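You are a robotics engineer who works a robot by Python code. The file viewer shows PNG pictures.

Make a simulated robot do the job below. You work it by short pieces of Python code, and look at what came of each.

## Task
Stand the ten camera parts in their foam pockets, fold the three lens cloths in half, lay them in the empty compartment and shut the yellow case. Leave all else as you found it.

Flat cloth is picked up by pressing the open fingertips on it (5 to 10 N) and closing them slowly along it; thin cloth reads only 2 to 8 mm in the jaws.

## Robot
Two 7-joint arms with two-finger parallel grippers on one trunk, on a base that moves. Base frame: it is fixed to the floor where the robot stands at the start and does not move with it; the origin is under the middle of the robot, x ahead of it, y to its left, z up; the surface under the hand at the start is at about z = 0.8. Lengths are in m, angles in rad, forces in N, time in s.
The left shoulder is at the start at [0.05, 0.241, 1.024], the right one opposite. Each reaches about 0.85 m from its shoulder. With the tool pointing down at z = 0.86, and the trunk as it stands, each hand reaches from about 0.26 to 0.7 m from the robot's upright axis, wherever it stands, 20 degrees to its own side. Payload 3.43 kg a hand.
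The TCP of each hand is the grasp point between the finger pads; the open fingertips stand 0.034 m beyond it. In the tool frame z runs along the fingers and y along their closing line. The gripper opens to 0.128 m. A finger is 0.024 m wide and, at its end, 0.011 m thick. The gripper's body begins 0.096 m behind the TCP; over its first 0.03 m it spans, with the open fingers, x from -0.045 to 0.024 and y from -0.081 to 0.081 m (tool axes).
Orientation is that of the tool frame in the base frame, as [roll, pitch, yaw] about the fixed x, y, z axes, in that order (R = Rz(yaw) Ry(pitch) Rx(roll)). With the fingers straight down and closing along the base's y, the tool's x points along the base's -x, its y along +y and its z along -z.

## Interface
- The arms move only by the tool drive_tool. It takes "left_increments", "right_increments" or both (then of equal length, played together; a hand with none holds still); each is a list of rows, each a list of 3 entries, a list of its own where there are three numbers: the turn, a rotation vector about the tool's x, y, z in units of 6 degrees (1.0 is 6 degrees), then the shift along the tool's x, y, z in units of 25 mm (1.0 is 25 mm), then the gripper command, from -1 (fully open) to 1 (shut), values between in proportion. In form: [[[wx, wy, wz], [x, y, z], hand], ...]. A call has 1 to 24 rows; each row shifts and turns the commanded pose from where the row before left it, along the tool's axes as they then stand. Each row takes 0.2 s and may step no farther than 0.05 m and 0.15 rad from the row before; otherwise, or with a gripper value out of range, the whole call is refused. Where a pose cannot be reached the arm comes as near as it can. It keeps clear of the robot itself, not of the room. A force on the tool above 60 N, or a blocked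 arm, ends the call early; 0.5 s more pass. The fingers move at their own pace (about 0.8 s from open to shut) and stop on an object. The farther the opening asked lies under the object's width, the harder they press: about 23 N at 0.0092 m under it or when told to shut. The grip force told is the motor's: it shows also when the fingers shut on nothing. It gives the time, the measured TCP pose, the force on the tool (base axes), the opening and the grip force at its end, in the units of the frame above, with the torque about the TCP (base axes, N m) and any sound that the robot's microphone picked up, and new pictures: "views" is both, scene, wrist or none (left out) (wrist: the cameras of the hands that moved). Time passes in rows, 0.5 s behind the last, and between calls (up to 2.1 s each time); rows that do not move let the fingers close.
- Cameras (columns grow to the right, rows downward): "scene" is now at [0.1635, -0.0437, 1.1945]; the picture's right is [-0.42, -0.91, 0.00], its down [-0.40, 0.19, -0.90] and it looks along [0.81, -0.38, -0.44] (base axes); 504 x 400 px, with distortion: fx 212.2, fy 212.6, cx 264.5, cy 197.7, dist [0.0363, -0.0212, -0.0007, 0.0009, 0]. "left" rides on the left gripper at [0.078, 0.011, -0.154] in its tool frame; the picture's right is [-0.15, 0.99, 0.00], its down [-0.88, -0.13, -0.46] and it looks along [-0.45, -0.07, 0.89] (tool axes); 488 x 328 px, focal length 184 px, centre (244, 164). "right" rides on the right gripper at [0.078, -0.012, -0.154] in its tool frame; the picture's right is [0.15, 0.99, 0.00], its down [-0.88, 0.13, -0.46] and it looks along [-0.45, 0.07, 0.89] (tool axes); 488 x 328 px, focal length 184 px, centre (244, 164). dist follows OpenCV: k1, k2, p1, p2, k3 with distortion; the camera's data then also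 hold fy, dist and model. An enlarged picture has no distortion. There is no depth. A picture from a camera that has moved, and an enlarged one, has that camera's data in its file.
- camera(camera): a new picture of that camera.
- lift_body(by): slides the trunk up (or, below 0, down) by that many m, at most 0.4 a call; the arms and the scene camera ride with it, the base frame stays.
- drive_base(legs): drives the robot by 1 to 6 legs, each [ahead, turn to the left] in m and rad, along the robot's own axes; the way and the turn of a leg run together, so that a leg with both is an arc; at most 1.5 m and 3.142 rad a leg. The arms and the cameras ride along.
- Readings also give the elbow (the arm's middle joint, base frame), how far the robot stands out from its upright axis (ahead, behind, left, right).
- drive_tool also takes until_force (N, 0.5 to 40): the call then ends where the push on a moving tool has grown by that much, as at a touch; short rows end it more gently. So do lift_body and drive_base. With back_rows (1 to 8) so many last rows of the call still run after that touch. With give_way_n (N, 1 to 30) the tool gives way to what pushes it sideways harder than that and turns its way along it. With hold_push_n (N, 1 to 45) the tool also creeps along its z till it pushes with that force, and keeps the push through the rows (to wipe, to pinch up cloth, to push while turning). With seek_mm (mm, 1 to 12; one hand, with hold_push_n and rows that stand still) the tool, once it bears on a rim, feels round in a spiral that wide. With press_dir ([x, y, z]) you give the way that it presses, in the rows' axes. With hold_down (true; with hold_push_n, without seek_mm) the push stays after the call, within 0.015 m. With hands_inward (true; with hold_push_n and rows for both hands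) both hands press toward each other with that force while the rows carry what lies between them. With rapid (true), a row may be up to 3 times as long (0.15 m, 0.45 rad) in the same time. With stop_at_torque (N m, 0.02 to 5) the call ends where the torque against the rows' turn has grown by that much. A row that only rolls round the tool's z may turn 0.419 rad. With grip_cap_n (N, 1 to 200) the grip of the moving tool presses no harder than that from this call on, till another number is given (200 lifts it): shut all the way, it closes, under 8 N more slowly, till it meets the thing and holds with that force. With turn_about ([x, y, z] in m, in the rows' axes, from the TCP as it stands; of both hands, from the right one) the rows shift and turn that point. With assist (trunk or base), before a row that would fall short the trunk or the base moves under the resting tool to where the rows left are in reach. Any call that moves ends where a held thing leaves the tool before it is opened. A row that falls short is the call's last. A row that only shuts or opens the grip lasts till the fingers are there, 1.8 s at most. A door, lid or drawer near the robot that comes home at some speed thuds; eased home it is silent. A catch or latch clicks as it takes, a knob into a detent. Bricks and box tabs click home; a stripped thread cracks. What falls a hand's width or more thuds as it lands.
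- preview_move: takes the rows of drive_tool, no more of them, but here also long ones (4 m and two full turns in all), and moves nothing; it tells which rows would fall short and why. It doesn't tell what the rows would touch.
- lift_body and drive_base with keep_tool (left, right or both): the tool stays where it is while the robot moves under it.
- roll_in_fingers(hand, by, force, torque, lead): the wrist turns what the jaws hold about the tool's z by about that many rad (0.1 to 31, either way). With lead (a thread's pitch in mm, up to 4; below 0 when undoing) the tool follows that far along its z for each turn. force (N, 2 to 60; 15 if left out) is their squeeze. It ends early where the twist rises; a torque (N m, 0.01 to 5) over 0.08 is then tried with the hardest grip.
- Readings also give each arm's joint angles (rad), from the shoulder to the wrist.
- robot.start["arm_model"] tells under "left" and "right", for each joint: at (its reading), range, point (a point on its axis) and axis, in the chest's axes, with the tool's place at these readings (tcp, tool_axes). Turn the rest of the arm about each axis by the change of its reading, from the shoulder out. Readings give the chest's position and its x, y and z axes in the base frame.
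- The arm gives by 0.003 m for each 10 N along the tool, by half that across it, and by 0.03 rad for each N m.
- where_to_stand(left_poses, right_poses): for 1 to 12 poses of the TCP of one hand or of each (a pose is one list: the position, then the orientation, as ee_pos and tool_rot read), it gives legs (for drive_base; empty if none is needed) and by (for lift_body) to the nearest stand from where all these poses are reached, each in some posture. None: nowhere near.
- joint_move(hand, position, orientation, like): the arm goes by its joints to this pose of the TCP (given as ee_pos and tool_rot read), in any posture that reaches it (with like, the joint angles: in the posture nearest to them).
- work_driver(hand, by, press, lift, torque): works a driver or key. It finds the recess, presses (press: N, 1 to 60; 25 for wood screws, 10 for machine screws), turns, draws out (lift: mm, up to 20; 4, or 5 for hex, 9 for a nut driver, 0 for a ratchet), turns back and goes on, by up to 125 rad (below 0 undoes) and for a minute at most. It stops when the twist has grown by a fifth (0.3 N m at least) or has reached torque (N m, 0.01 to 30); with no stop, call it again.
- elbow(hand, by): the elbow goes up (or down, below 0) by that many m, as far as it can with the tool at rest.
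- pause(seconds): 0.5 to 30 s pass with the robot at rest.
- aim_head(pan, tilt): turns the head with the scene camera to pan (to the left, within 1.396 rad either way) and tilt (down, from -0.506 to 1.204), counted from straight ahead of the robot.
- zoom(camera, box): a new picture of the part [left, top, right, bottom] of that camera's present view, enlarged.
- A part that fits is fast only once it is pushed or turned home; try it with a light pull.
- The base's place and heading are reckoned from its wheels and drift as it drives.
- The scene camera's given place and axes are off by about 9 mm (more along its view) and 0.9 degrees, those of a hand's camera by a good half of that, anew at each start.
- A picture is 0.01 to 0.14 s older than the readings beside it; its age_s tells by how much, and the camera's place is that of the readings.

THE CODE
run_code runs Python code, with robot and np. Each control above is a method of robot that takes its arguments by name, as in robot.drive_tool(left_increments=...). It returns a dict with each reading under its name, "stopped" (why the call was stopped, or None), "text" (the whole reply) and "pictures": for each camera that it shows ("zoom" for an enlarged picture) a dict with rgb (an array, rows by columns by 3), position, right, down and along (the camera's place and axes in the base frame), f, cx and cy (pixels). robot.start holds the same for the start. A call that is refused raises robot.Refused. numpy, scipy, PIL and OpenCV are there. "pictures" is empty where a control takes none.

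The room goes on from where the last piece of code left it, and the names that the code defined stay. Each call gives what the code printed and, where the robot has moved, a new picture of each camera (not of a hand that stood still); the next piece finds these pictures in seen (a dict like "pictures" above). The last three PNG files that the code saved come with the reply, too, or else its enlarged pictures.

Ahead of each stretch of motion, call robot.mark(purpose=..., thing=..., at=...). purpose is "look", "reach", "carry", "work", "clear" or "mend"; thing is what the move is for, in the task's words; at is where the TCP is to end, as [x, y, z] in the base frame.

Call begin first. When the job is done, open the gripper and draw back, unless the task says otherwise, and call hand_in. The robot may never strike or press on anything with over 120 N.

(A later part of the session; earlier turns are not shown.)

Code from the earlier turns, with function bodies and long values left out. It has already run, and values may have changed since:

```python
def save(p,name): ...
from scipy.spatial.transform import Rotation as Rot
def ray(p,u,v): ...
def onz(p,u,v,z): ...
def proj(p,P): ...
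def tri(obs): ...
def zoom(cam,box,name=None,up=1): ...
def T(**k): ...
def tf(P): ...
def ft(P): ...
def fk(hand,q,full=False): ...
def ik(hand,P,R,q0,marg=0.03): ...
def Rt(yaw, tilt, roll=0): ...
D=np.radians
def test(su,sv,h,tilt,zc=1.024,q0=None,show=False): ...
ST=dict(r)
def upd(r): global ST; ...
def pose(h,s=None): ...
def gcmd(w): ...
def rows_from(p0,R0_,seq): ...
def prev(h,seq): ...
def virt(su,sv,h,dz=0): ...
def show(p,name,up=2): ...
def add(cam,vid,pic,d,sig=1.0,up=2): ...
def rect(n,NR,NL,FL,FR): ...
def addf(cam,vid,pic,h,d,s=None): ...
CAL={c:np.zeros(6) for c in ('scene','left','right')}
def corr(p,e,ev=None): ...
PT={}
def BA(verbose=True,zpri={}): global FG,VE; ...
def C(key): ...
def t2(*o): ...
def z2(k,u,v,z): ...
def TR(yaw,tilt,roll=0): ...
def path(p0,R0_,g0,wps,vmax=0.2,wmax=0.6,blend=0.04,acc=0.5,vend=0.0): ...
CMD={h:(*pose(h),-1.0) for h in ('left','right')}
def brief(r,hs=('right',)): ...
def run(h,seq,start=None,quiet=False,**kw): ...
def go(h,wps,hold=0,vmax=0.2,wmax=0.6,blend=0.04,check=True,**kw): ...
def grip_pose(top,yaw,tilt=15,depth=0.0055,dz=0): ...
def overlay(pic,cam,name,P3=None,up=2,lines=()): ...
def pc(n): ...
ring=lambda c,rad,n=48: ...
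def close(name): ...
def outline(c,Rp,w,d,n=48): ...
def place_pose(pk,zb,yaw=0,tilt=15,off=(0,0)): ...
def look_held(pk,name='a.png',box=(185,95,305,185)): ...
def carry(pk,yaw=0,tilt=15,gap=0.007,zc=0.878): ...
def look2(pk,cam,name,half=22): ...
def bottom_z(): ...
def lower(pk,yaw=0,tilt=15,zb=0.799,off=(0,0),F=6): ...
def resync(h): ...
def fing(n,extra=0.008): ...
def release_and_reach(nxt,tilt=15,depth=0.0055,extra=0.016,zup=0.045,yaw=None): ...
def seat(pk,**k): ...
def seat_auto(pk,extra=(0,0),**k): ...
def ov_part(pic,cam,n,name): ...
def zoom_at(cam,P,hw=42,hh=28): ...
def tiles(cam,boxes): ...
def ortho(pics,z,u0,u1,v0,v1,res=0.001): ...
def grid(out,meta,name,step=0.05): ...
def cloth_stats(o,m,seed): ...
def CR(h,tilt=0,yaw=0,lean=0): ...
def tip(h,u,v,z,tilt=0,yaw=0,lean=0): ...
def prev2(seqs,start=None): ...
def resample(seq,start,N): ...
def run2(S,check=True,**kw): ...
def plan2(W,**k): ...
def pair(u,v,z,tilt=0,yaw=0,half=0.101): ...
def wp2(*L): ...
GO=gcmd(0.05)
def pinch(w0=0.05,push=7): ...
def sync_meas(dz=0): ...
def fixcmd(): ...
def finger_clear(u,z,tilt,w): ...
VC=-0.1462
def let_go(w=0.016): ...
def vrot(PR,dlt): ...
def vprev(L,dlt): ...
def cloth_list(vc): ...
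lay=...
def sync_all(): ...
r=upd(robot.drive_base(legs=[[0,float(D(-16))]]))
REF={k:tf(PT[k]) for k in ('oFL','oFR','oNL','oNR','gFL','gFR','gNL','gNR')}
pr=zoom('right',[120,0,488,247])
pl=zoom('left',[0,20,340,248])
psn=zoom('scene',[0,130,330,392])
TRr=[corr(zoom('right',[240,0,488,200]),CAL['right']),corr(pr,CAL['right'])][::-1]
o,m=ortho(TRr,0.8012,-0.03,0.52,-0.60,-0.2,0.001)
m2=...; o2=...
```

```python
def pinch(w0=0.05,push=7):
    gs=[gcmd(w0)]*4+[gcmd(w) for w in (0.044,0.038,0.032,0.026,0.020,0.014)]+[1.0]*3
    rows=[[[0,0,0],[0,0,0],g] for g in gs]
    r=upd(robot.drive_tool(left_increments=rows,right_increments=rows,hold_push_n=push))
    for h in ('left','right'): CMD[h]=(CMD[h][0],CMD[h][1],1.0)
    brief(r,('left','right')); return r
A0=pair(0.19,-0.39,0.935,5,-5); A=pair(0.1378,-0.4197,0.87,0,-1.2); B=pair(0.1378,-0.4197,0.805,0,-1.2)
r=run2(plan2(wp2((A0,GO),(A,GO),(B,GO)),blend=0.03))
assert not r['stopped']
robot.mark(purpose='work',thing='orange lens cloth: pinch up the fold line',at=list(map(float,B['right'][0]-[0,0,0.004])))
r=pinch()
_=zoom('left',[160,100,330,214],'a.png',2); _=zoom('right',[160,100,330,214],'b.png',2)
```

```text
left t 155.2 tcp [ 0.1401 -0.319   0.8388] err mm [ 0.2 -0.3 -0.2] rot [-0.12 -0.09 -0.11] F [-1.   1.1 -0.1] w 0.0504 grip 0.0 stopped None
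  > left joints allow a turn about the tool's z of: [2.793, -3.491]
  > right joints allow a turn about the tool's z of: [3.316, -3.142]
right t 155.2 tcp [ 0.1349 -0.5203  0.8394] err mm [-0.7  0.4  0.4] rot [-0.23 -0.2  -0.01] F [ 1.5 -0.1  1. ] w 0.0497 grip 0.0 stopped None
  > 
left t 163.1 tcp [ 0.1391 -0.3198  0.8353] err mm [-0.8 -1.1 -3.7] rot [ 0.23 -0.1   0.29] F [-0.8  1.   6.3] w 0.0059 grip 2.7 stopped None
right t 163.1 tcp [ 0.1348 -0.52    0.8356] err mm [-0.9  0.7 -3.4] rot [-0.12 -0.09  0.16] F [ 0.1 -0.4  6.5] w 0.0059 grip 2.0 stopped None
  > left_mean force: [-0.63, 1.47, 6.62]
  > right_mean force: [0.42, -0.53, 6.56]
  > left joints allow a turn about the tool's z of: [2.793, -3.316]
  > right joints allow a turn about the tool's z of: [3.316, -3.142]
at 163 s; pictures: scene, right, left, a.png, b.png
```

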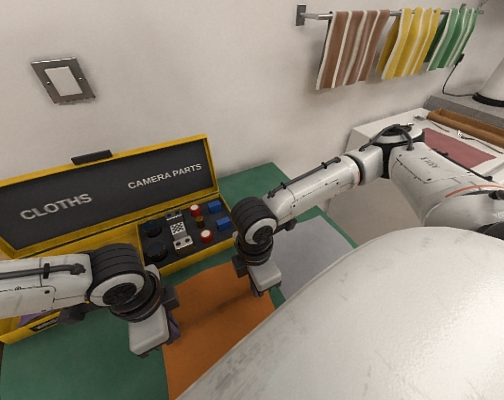

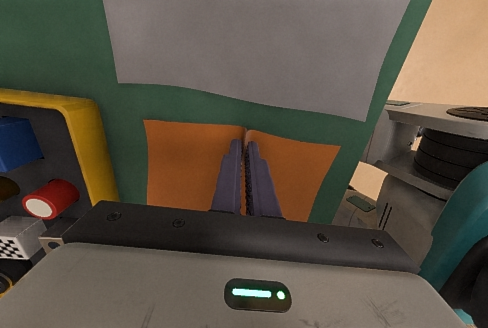

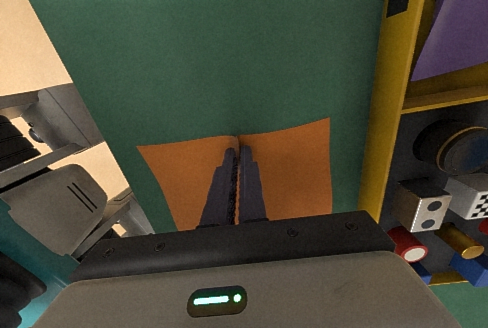

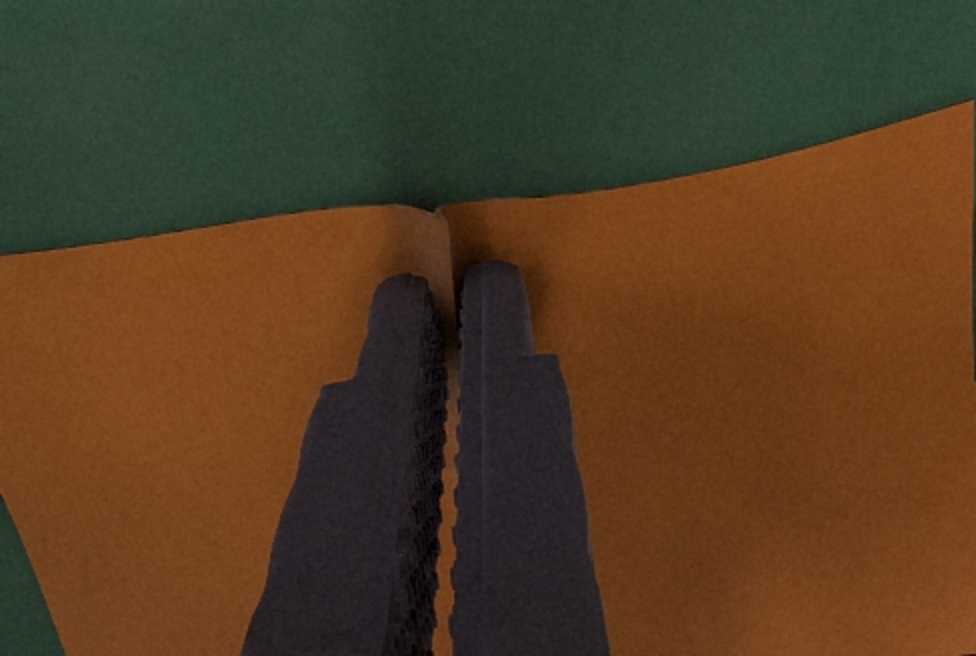

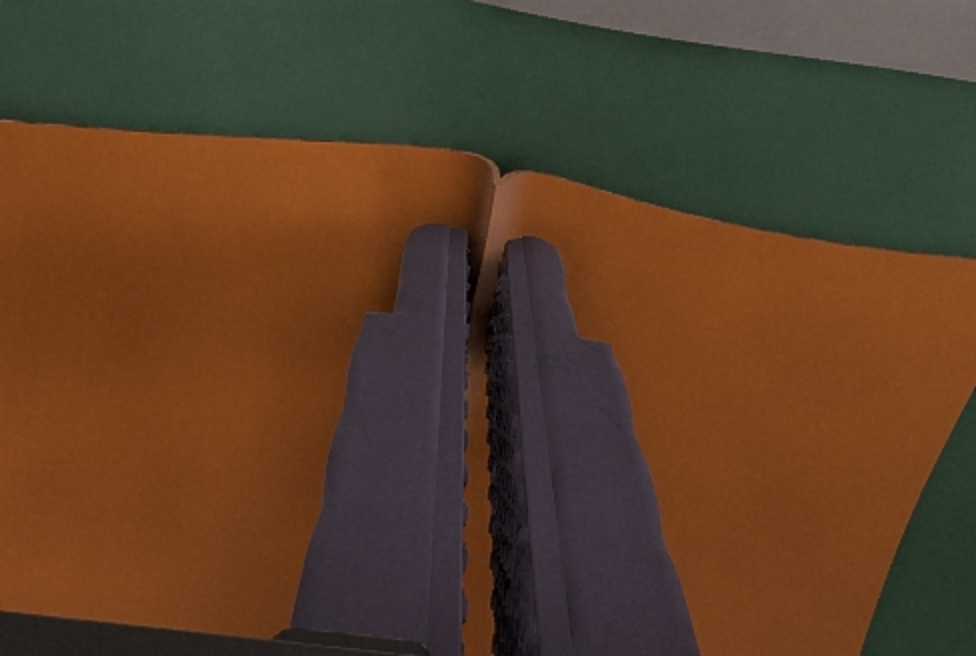

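```python
sync_meas(-0.002)
A=pair(0.1378,-0.4197,0.85,0,-1.0,0.1015)
robot.mark(purpose='work',thing='orange lens cloth: fold in half',at=list(map(float,pair(0.17,-0.40,0.968,12)['right'][0])))
r=run2(plan2(wp2((A,1.0)),vmax=0.06))
_=zoom('left',[160,100,330,214],'a.png',2); _=zoom('right',[160,100,330,214],'b.png',2)
```

```text
left t 164.6 tcp [ 0.1396 -0.3189  0.8825] err mm [ 0.  -0.7 -1.5] rot [ 0.23 -0.1  -0.02] F [ 0.4 -0.1 -2.3] w 0.0024 grip 23.4 stopped None
  > left joints allow a turn about the tool's z of: [2.793, -3.491]
  > right joints allow a turn about the tool's z of: [2.967, -2.967]
right t 164.6 tcp [ 0.1355 -0.5212  0.8835] err mm [-0.5  0.  -0.5] rot [-0.12 -0.09 -0.04] F [ 1.9 -0.5 -1.6] w 0.0024 grip 23.3 stopped None
  >
at 165 s; pictures: scene, right, left, a.png, b.png
```

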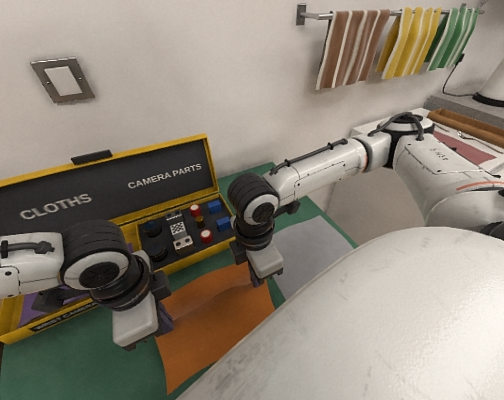

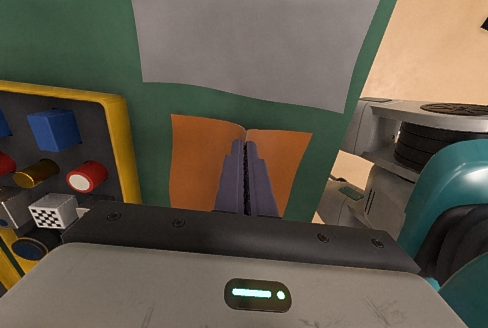

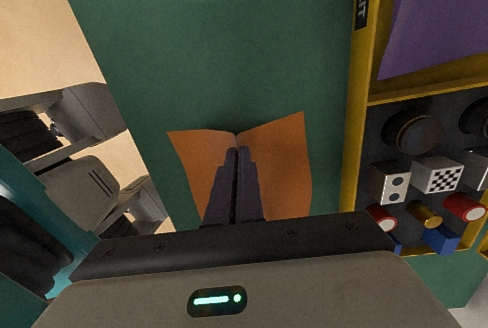

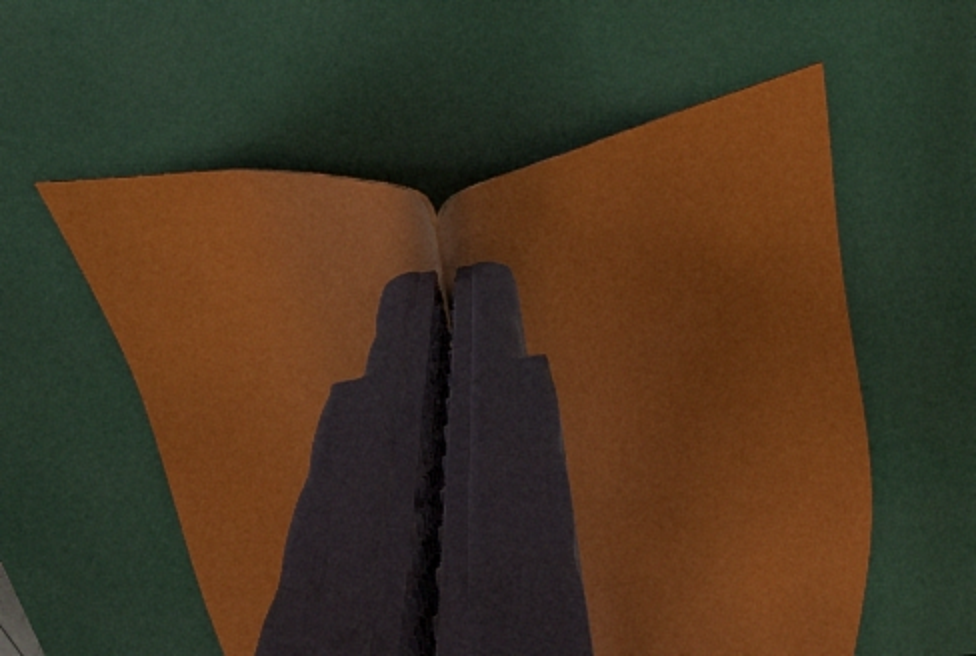

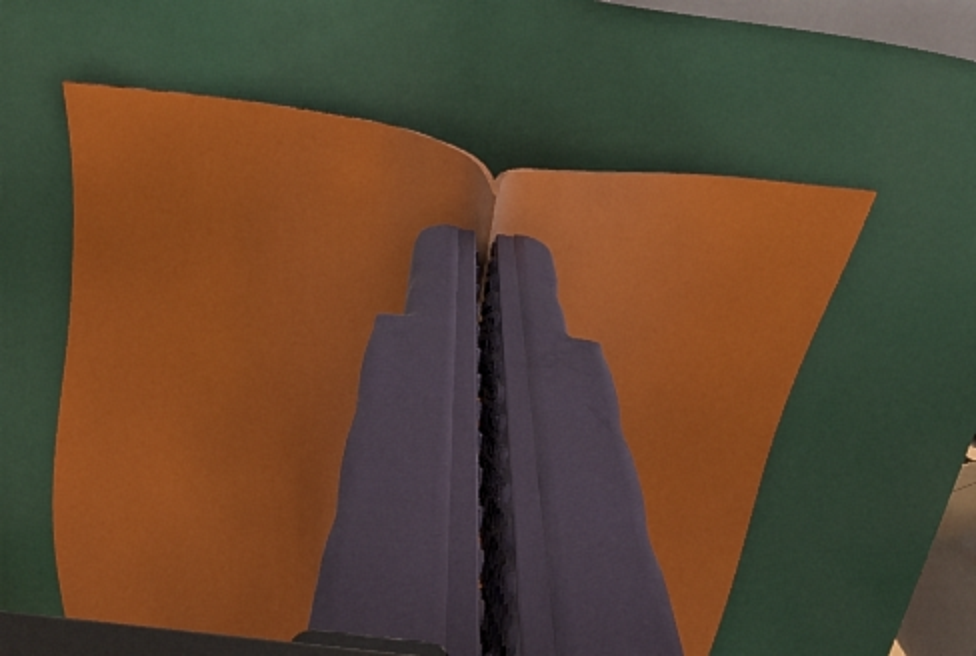

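```python
fixcmd(); VC=-0.1445
A=pair(0.138,-0.4197,0.945,0,-0.5,0.102); A2=pair(0.21,-0.17,0.974,16,0,0.102); A3=pair(0.31,VC,0.976,28,0,0.102); B=pair(0.44,VC,0.968,35,0,0.102); B2=pair(0.454,VC,0.936,35,0,0.102); E=pair(0.346,VC,0.828,30,0,0.102)
robot.mark(purpose='carry',thing='orange lens cloth to the compartment',at=list(map(float,E['right'][0])))
r=run2(plan2(wp2((A,1.0),(A2,1.0),(A3,1.0),(B,1.0),(B2,1.0)),vmax=0.13,blend=[0.025,0.05,0.04,0.02]))
hl=zoom('left',[175,85,317,180],'a.png',2); hr=zoom('right',[175,85,317,180],'b.png',2); hs=zoom('scene',[0,170,190,350],'c.png',2)
```

```text
left t 170.8 tcp [ 0.4339 -0.0425  0.9633] err mm [-0.6  0.  -0.6] rot [-0.11  0.02 -0.05] F [-1.5  2.4  0.2] w 0.0024 grip 23.0 stopped None
  > left joints allow a turn about the tool's z of: [1.92, -4.014]
  > right joints allow a turn about the tool's z of: [3.665, -2.793]
right t 170.8 tcp [ 0.4336 -0.2463  0.964 ] err mm [-0.9  0.2  0.1] rot [-0.   -0.1  -0.24] F [ 2.1 -2.  -2.2] w 0.0024 grip 22.9 stopped None
  >
at 172 s; pictures: scene, right, left, a.png, b.png, c.png
```

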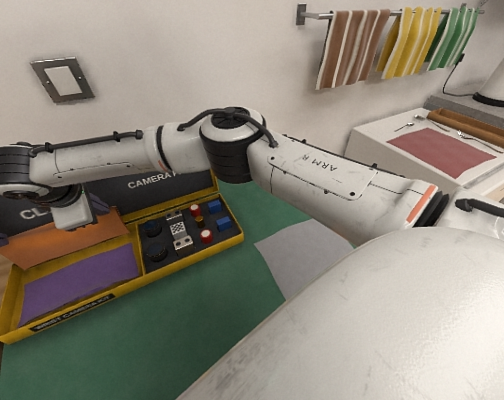

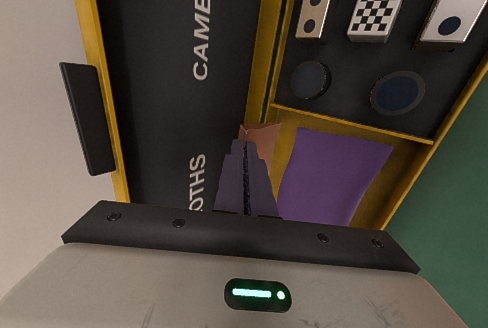

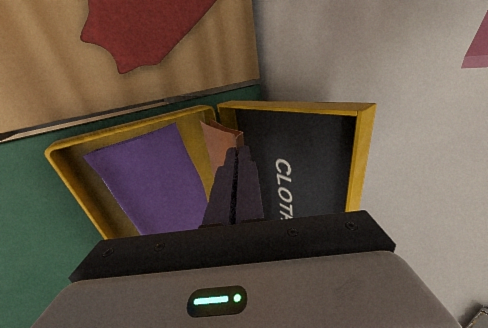

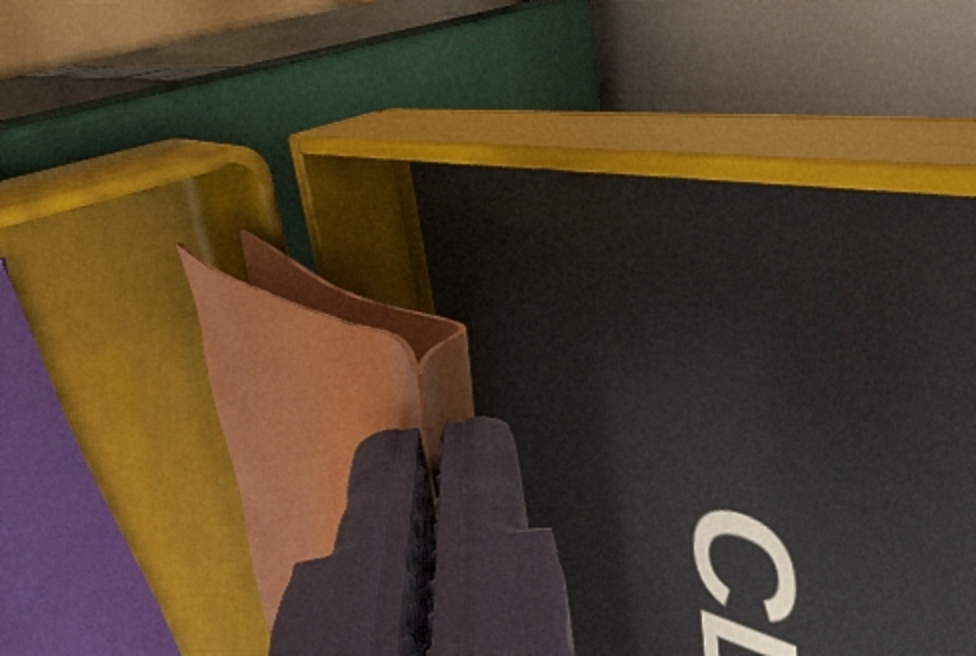

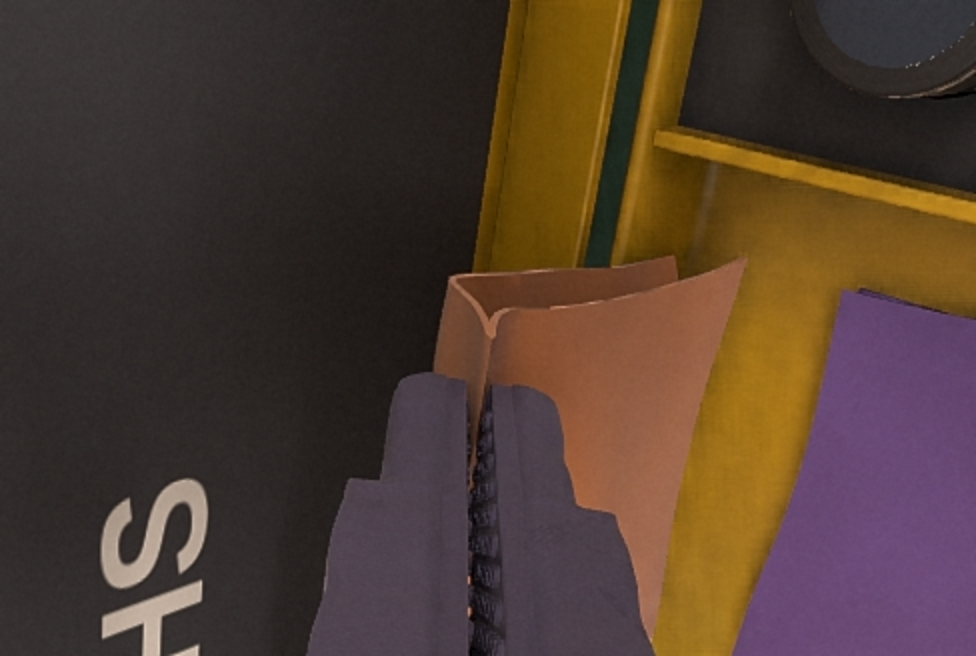

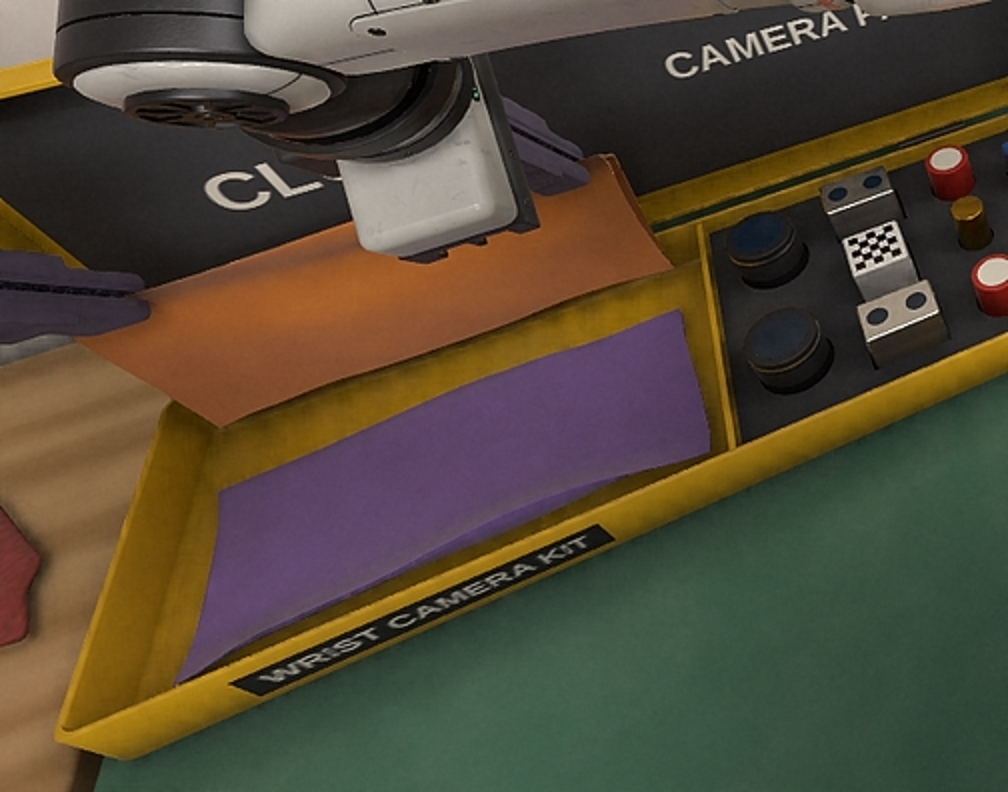

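```python
M1=pair(0.418,VC,0.906,34,0,0.102); M2=pair(0.374,VC,0.857,31,0,0.102); E=pair(0.344,VC,0.828,30,0,0.102)
r=run2(plan2(wp2((M1,1.0),(M2,1.0),(E,1.0)),vmax=0.07,blend=0.03))
hl=zoom('left',[150,70,350,204],'a.png',2); hr=zoom('right',[140,70,340,204],'b.png',2)
```

```text
left t 175.0 tcp [ 0.3269 -0.0434  0.8567] err mm [-0.1 -0.9 -0.7] rot [-0.    0.23  0.07] F [ 0.3  2.5 -0.4] w 0.0024 grip 23.4 stopped None
  > left joints allow a turn about the tool's z of: [2.443, -3.84]
  > right joints allow a turn about the tool's z of: [3.491, -3.142]
right t 175.0 tcp [ 0.3271 -0.2466  0.857 ] err mm [ 0.1 -0.1 -0.4] rot [ 0.23  0.   -0.01] F [ 1.2 -1.7 -0.8] w 0.0024 grip 22.8 stopped None
  >
at 175 s; pictures: scene, right, left, a.png, b.png
```

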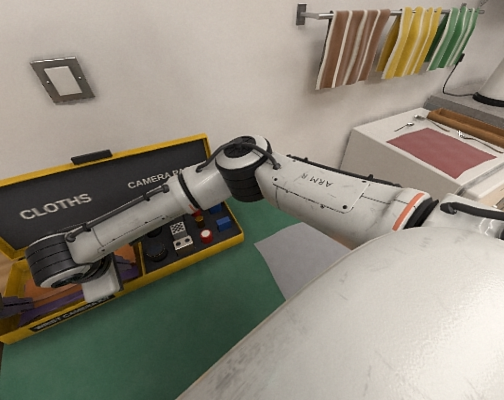

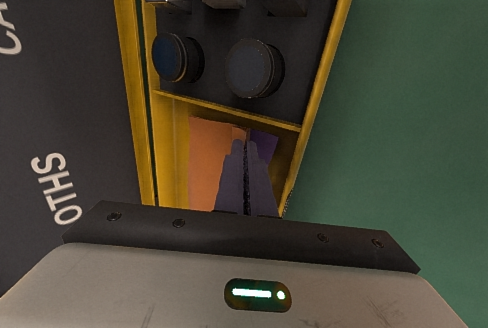

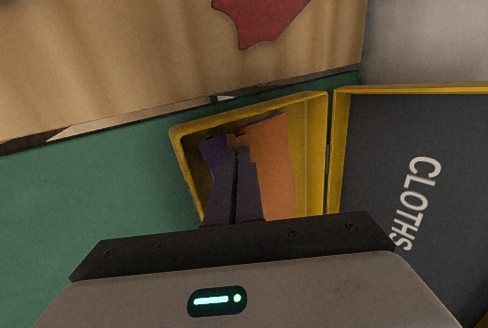

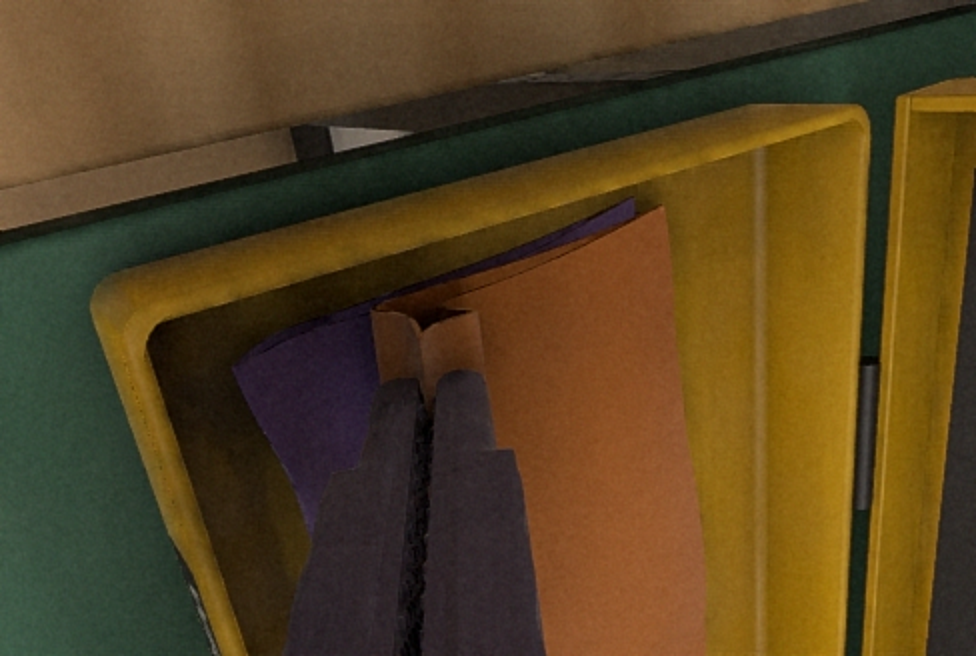

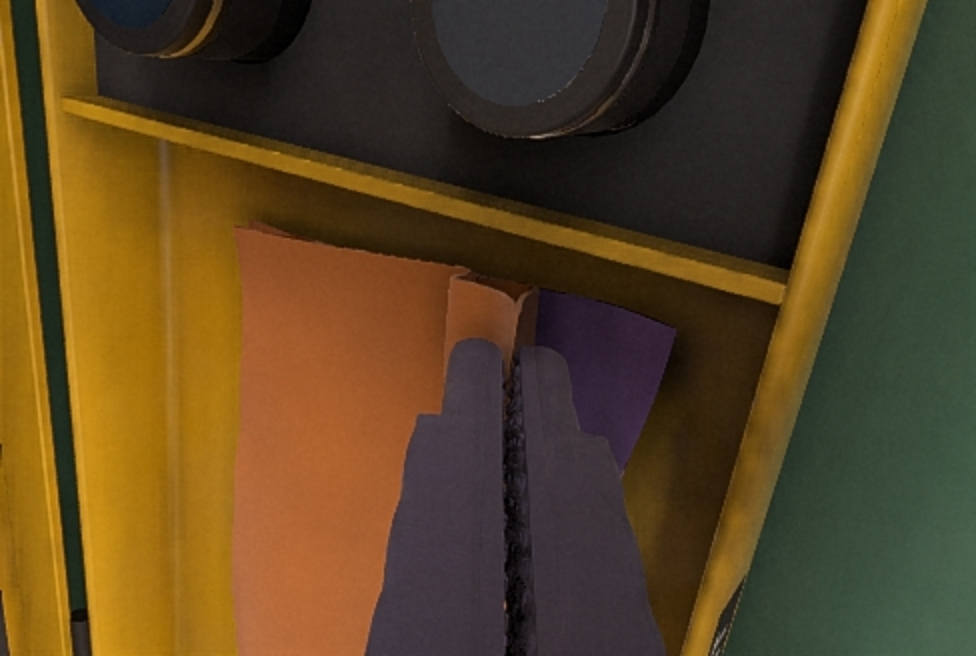

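```python
U1=pair(0.319,VC,0.871,30,0,0.102); U2=pair(0.22,-0.30,0.95,10,0,0.102)
robot.mark(purpose='clear',thing='orange lens cloth',at=list(map(float,U2['right'][0])))
g=let_go()
U15=pair(0.29,VC-0.01,0.925,25,0,0.102)
r=run2(plan2(wp2((U1,g),(U15,GO),(U2,GO)),vmax=0.14,blend=0.025))
hs=zoom('scene',[0,190,180,350],'c.png',2)
for dl in (0,-5,-10,-15,-20,-25): print('grey',dl,vprev(cloth_list(-0.70),dl)[:200])
for dl in (-3,-6,-10): print('lay',dl,vprev(lay,dl)[:200])
```

```text
left t 175.8 tcp [ 0.3267 -0.0433  0.857 ] err mm [-0.3 -0.8 -0.4] rot [-0.    0.23  0.07] F [ 0.3  2.7 -0.3] w 0.0164 grip 0.0 stopped None
  > left_mean force: [1.04, 2.47, -0.31]
  > right_mean force: [0.68, -2.12, -0.87]
  > left joints allow a turn about the tool's z of: [2.443, -3.84]
  > right joints allow a turn about the tool's z of: [3.491, -3.142]
right t 175.8 tcp [ 0.327  -0.2468  0.8573] err mm [ 0.  -0.3 -0.1] rot [ 0.23  0.   -0.01] F [ 1.2 -1.8 -1.1] w 0.0164 grip 0.1 stopped None
  > 
left t 178.7 tcp [ 0.2137 -0.1984  0.9828] err mm [-0.4 -0.4 -0.7] rot [ 0.11 -0.12 -0.05] F [-0.7  1.   0.2] w 0.0504 grip 0.1 stopped None
  > left joints allow a turn about the tool's z of: [2.443, -3.665]
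  > right joints allow a turn about the tool's z of: [2.967, -2.967]
right t 178.7 tcp [ 0.2136 -0.4022  0.9835] err mm [-0.5 -0.2  0. ] rot [-0.11  0.11 -0.01] F [ 3.2 -0.7 -1.7] w 0.0504 grip 0.0 stopped None
  > 
grey 0 left hand would fall short: row 1, 2, 3, 4 (row 1: the arm would meet the robot's body; short by 0.115 m and 0.052 rad; no clear posture reaches the last pose from here; with assist the robot looks fo
grey -5 left hand would fall short: row 1, 2, 3, 4 (row 1: the arm would meet the robot's body; short by 0.07 m and 0.035 rad; no clear posture reaches the last pose from here; it does with the tool turned by
grey -10 left hand would fall short: row 1, 2, 3, 4 (row 1: the arm would meet the robot's body; short by 0.056 m and 0.035 rad; no clear posture reaches the last pose from here; it does with the tool turned b
grey -15 left hand would fall short: row 1, 2, 3, 4 (row 1: the arm would meet the robot's body; short by 0.022 m and 0.017 rad; no clear posture reaches the last pose from here; it does with the tool turned b
grey -20 every row is in reach
grey -25 every row is in reach
lay -3 every row is in reach
lay -6 every row is in reach
lay -10 right hand would fall short: row 2, 3, 4 (row 2: the arm would meet the robot's body; short by 0.026 m and 0.017 rad; no clear posture reaches the last pose from here; it does with the base 0.1 m ahea
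at 179 s; pictures: scene, right, left, c.png
```

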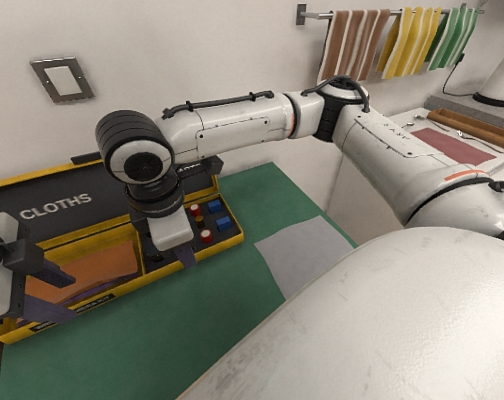

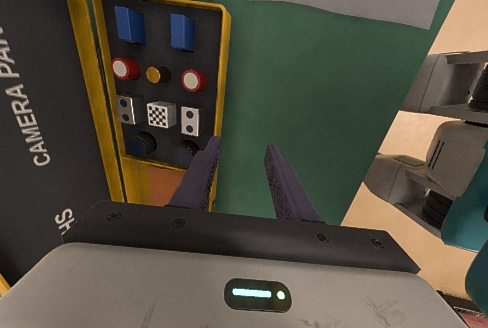

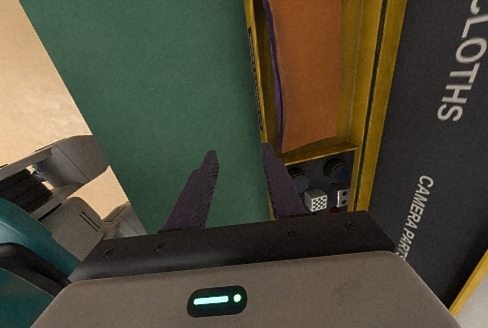

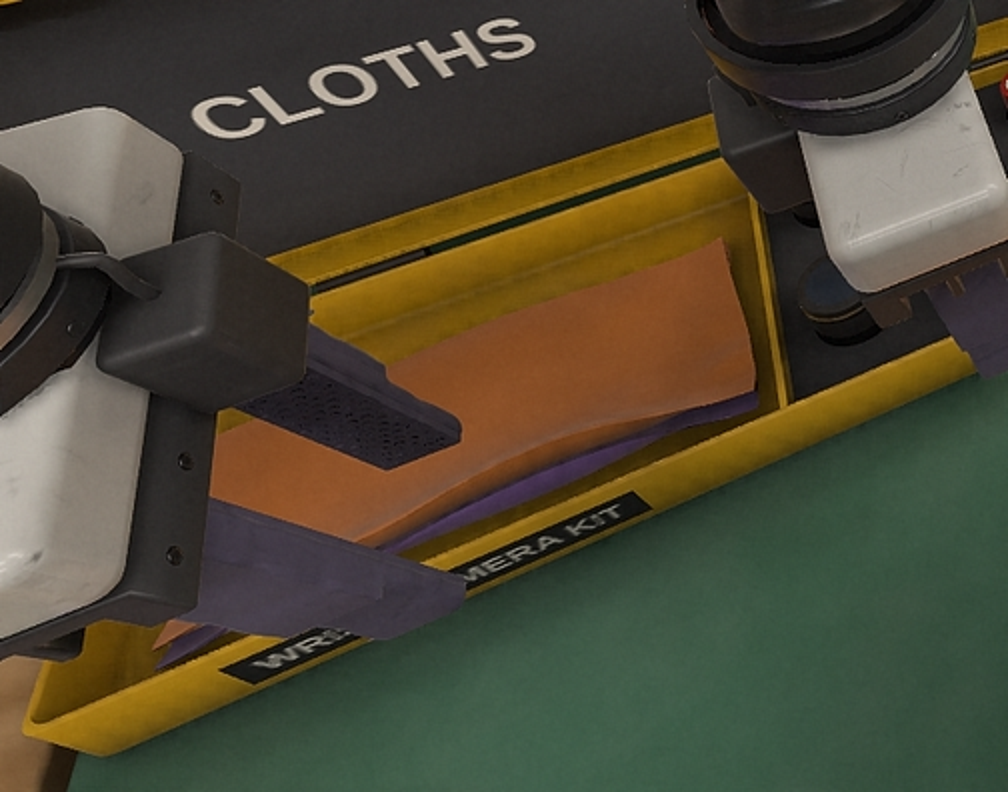

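```python
robot.mark(purpose='reach',thing='grey lens cloth',at=list(map(float,pair(0.137,-0.70,0.805,0,-1.2)['right'][0])))
r=upd(robot.drive_base(legs=[[0,float(D(-26))]])); sync_all(); print(r['robot x, y, heading'],r['stopped'],tf(pose('left')[0]),tf(pose('right')[0]))
TRr=[corr(robot.camera(camera='right')['pictures']['right'],CAL['right']),corr(zoom('right',[200,0,488,194]),CAL['right'])]
o,m=ortho(TRr,0.8012,-0.03,0.32,-0.88,-0.5,0.0005); grid(o,m,'a.png')
o_s,m_s=ortho([corr(zoom('scene',[90,170,340,370]),CAL['scene'])],0.8012,-0.03,0.32,-0.88,-0.5,0.0005); grid(o_s,m_s,'b.png')
```

```text
[0.2403, -0.2116, -0.517] None [ 0.2581 -0.3972  0.9829] [ 0.1714 -0.5813  0.9834]
at 180 s; pictures: scene, right, left, a.png, b.png
```

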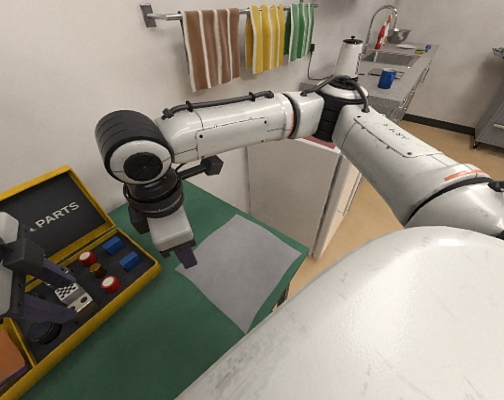

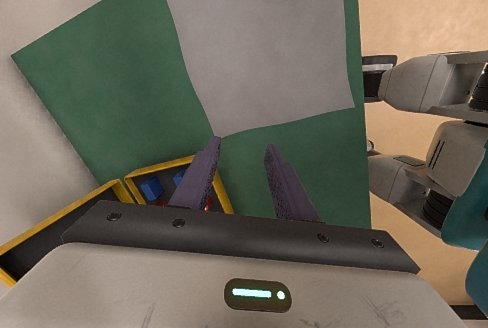

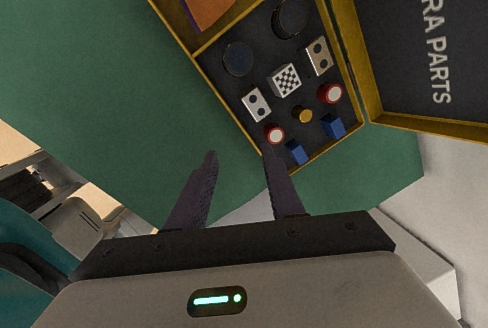

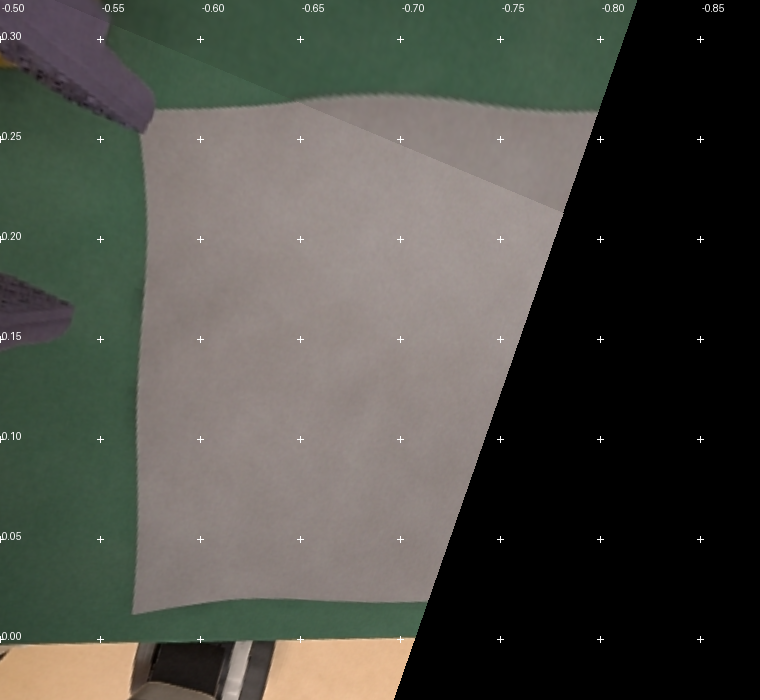

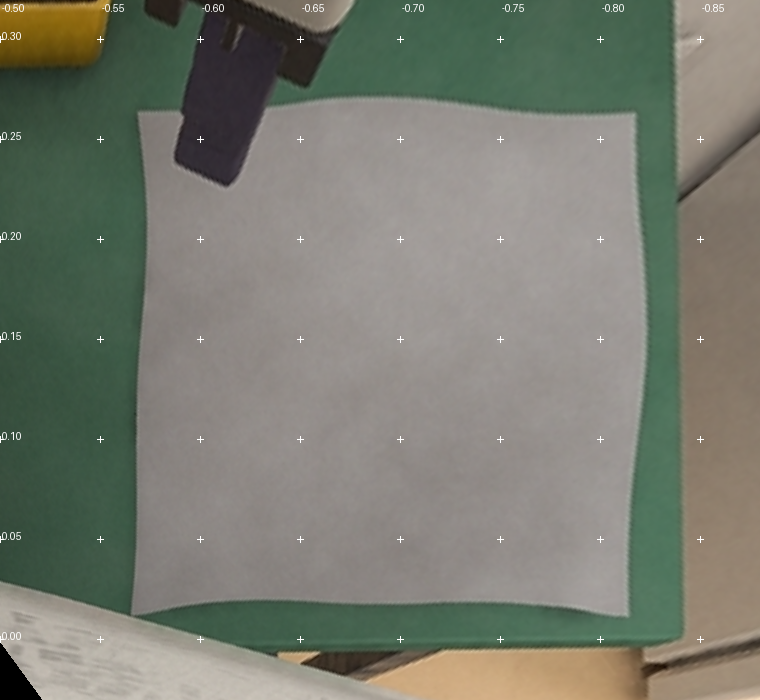

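```python
A0=pair(0.17,-0.64,0.925,4,-8); A=pair(0.1418,-0.696,0.865,0,-0.8); B=pair(0.1418,-0.696,0.805,0,-0.8)
r=run2(plan2(wp2((A0,GO),(A,GO),(B,GO)),blend=0.03))
assert not r['stopped']
robot.mark(purpose='work',thing='grey lens cloth: pinch up the fold line',at=list(map(float,B['right'][0]-[0,0,0.004])))
r=pinch()
_=zoom('left',[160,100,330,214],'a.png',2); _=zoom('right',[160,100,330,214],'b.png',2)
```

```text
left t 183.1 tcp [ 0.1426 -0.5954  0.8386] err mm [-0.6 -0.4 -0.4] rot [-0.   -0.09 -0.11] F [-0.9  1.1 -0.9] w 0.0504 grip 0.0 stopped None
  > left joints allow a turn about the tool's z of: [3.142, -2.618]
  > right joints allow a turn about the tool's z of: [4.014, -1.92]
right t 183.1 tcp [ 0.1398 -0.7975  0.8391] err mm [-0.6 -0.5  0.1] rot [ 0.12  0.2  -0.13] F [ 1.5 -1.3  0.7] w 0.0504 grip 0.0 stopped None
  > 
left t 187.8 tcp [ 0.1424 -0.5958  0.8352] err mm [-0.8 -0.8 -3.8] rot [-0.   -0.32 -0.11] F [-1.1  1.6  8.1] w 0.0024 grip 23.0 stopped None
right t 187.8 tcp [ 0.1407 -0.7972  0.8359] err mm [ 0.4 -0.2 -3.1] rot [ 0.17 -0.32 -0.3 ] F [ 1.5 -2.6  4.8] w 0.0024 grip 22.8 stopped None
  > left_mean force: [-0.92, 1.73, 6.42]
  > right_mean force: [-0.32, -1.75, 6.34]
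  > left joints allow a turn about the tool's z of: [3.142, -2.793]
  > right joints allow a turn about the tool's z of: [4.014, -1.92]
at 188 s; pictures: scene, right, left, a.png, b.png
```

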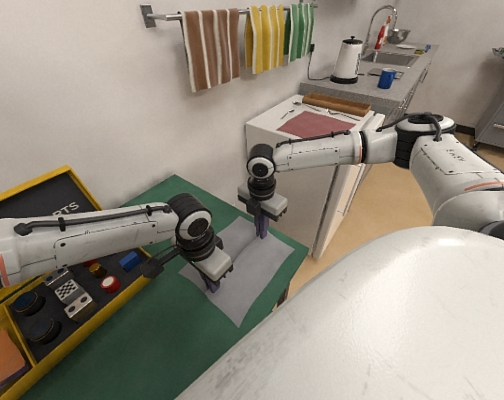

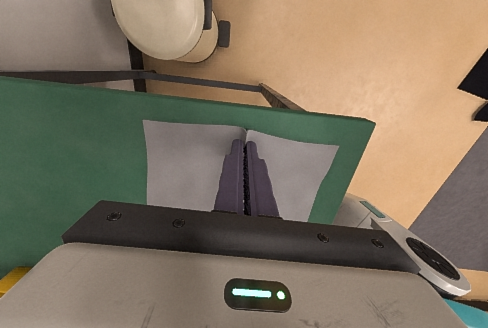

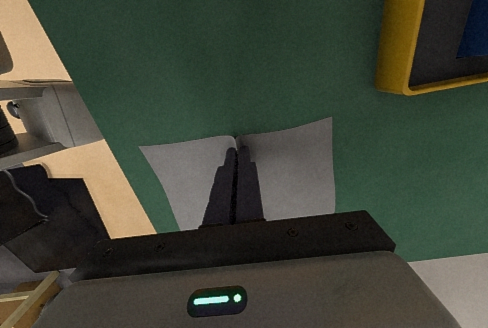

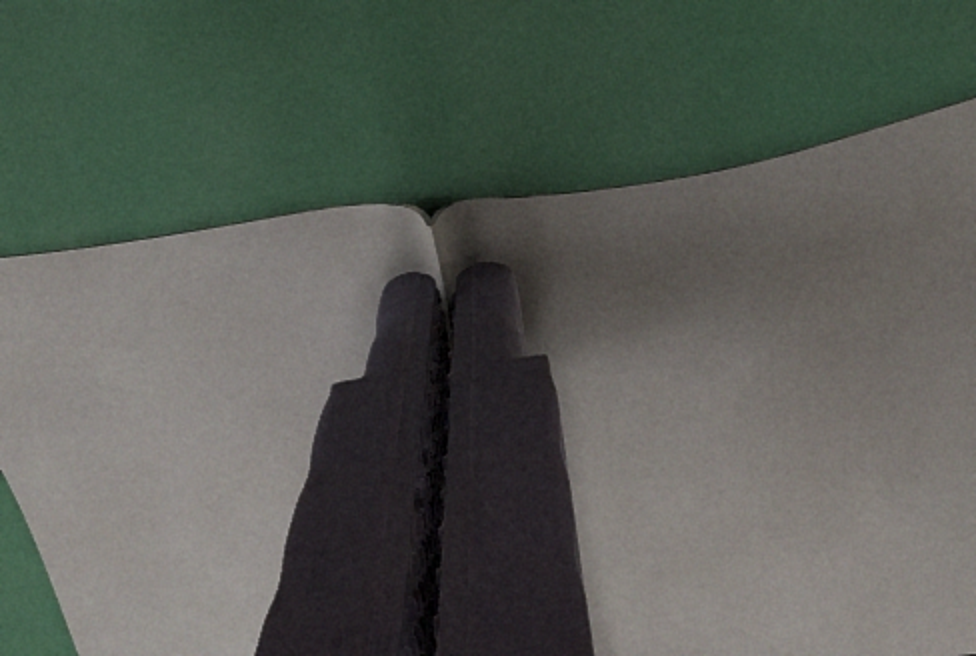

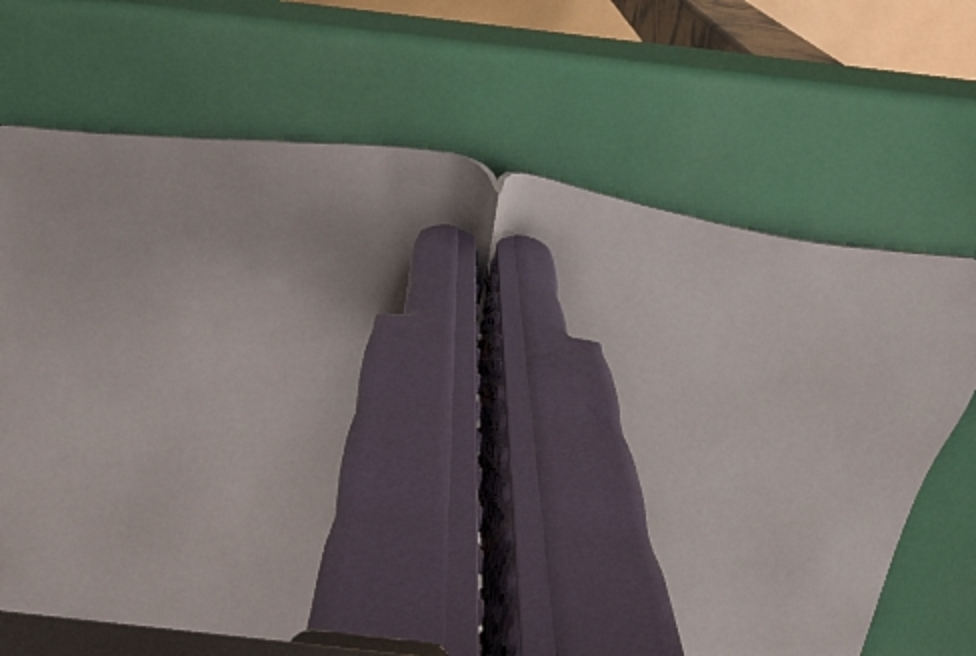

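```python
sync_meas(-0.002)
A=pair(0.1418,-0.696,0.945,0,-0.5,0.102); B=pair(0.155,-0.56,0.978,12,-14,0.102)
robot.mark(purpose='work',thing='grey lens cloth: fold in half',at=list(map(float,B['right'][0])))
r=run2(plan2(wp2((A,1.0),(B,1.0)),vmax=0.11,blend=0.025))
assert not r['stopped']
robot.mark(purpose='carry',thing='grey lens cloth to the compartment',at=list(map(float,pair(0.35,VC,0.833,30)['right'][0])))
r=upd(robot.drive_base(legs=[[0,float(D(31))]])); sync_all(); print(r['robot x, y, heading'],r['stopped'],tf(pose('left')[0]),tf(pose('right')[0]),np.linalg.norm(pose('left')[0]-pose('right')[0]))
o2,m2=ortho([corr(zoom('scene',[0,170,270,384]),CAL['scene'])],0.836,0.25,0.55,-0.60,0.05,0.0007); grid(o2,m2,'a.png')
o2,m2=ortho([corr(zoom('left',[240,20,440,240]),CAL['left'])],0.836,0.25,0.55,-0.60,0.05,0.0007); grid(o2,m2,'b.png')
o2,m2=ortho([corr(zoom('right',[40,0,280,220]),CAL['right'])],0.836,0.25,0.55,-0.60,0.05,0.0007); grid(o2,m2,'c.png')
```

```text
left t 191.2 tcp [ 0.1725 -0.46    1.0099] err mm [-0.3 -0.6 -1.4] rot [ 0.14  0.07 -0.03] F [-0.7  0.  -1.5] w 0.0024 grip 22.8 stopped None
  > left joints allow a turn about the tool's z of: [2.967, -3.665]
  > right joints allow a turn about the tool's z of: [3.142, -2.793]
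right t 191.2 tcp [ 0.124  -0.657   1.0106] err mm [ 0.5  0.2 -0.7] rot [0.3  0.03 0.01] F [ 1.7 -0.8 -1.2] w 0.0024 grip 23.4 stopped None
  > 
[0.24, -0.215, 0.014] None [ 0.1519 -0.2585  1.0098] [ 0.2093 -0.453   1.01  ] 0.20282228674383887
at 194 s; pictures: scene, right, left, a.png, b.png, c.png
```

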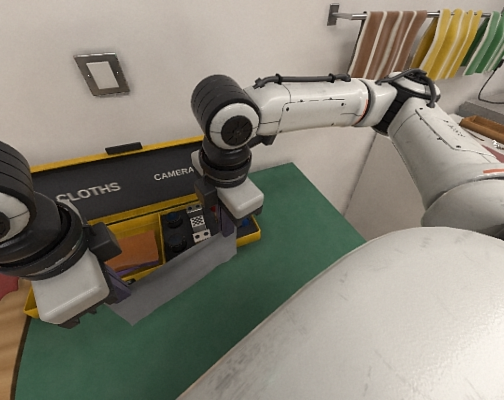

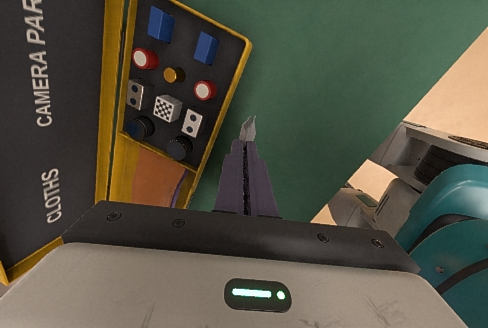

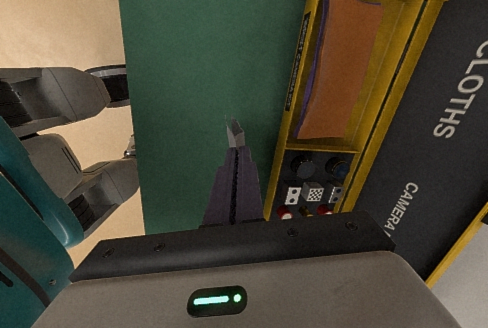

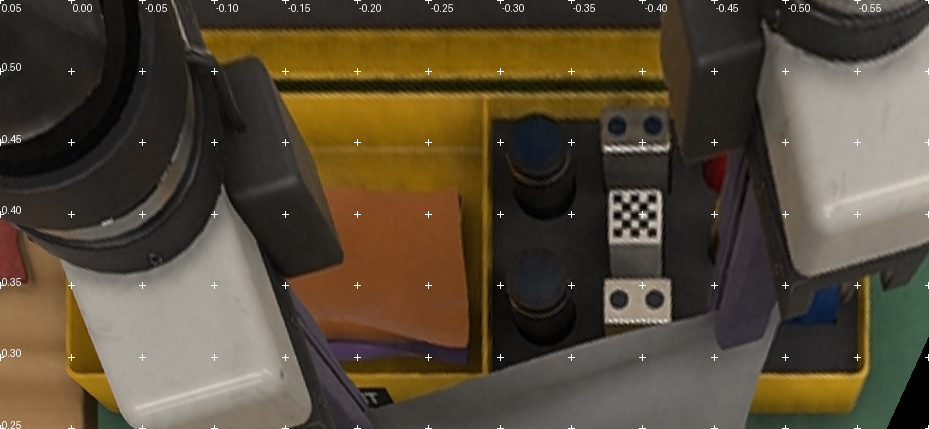

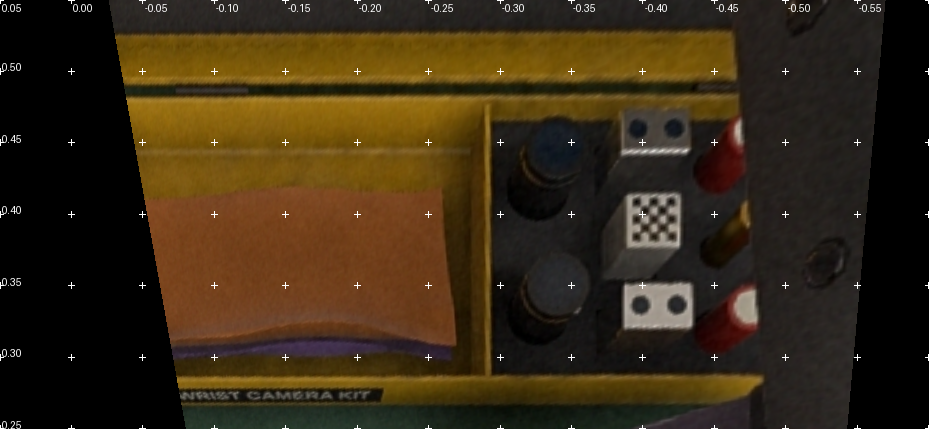

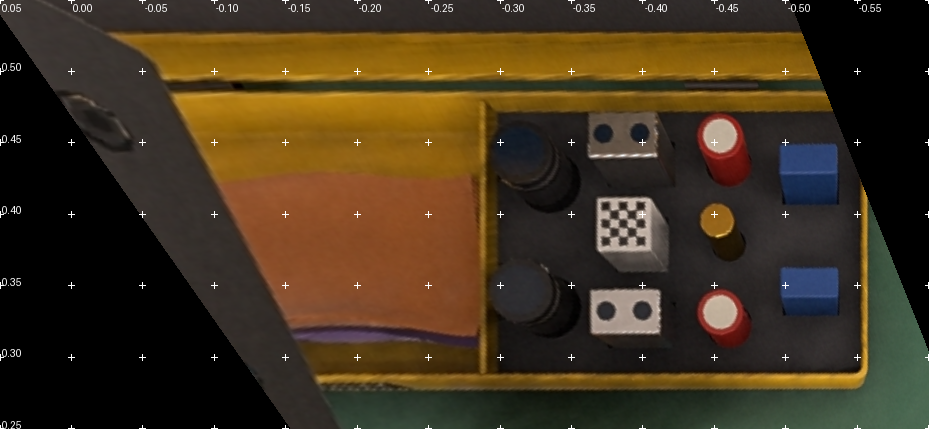

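```python
hl=zoom('left',[270,0,400,150],'a.png',2); hr=zoom('right',[110,130,230,210],'b.png',2); hs=zoom('scene',[90,220,180,291],'c.png',2)
for c_,p_ in (('left',hl),('right',hr),('scene',hs)): print(tf(corr(p_,CAL[c_])['position']))
```

```text
[ 0.1134 -0.181   1.1704]
[ 0.2127 -0.535   1.1669]
[-0.0701 -0.4124  1.3369]
at 194 s; pictures: a.png, b.png, c.png
```

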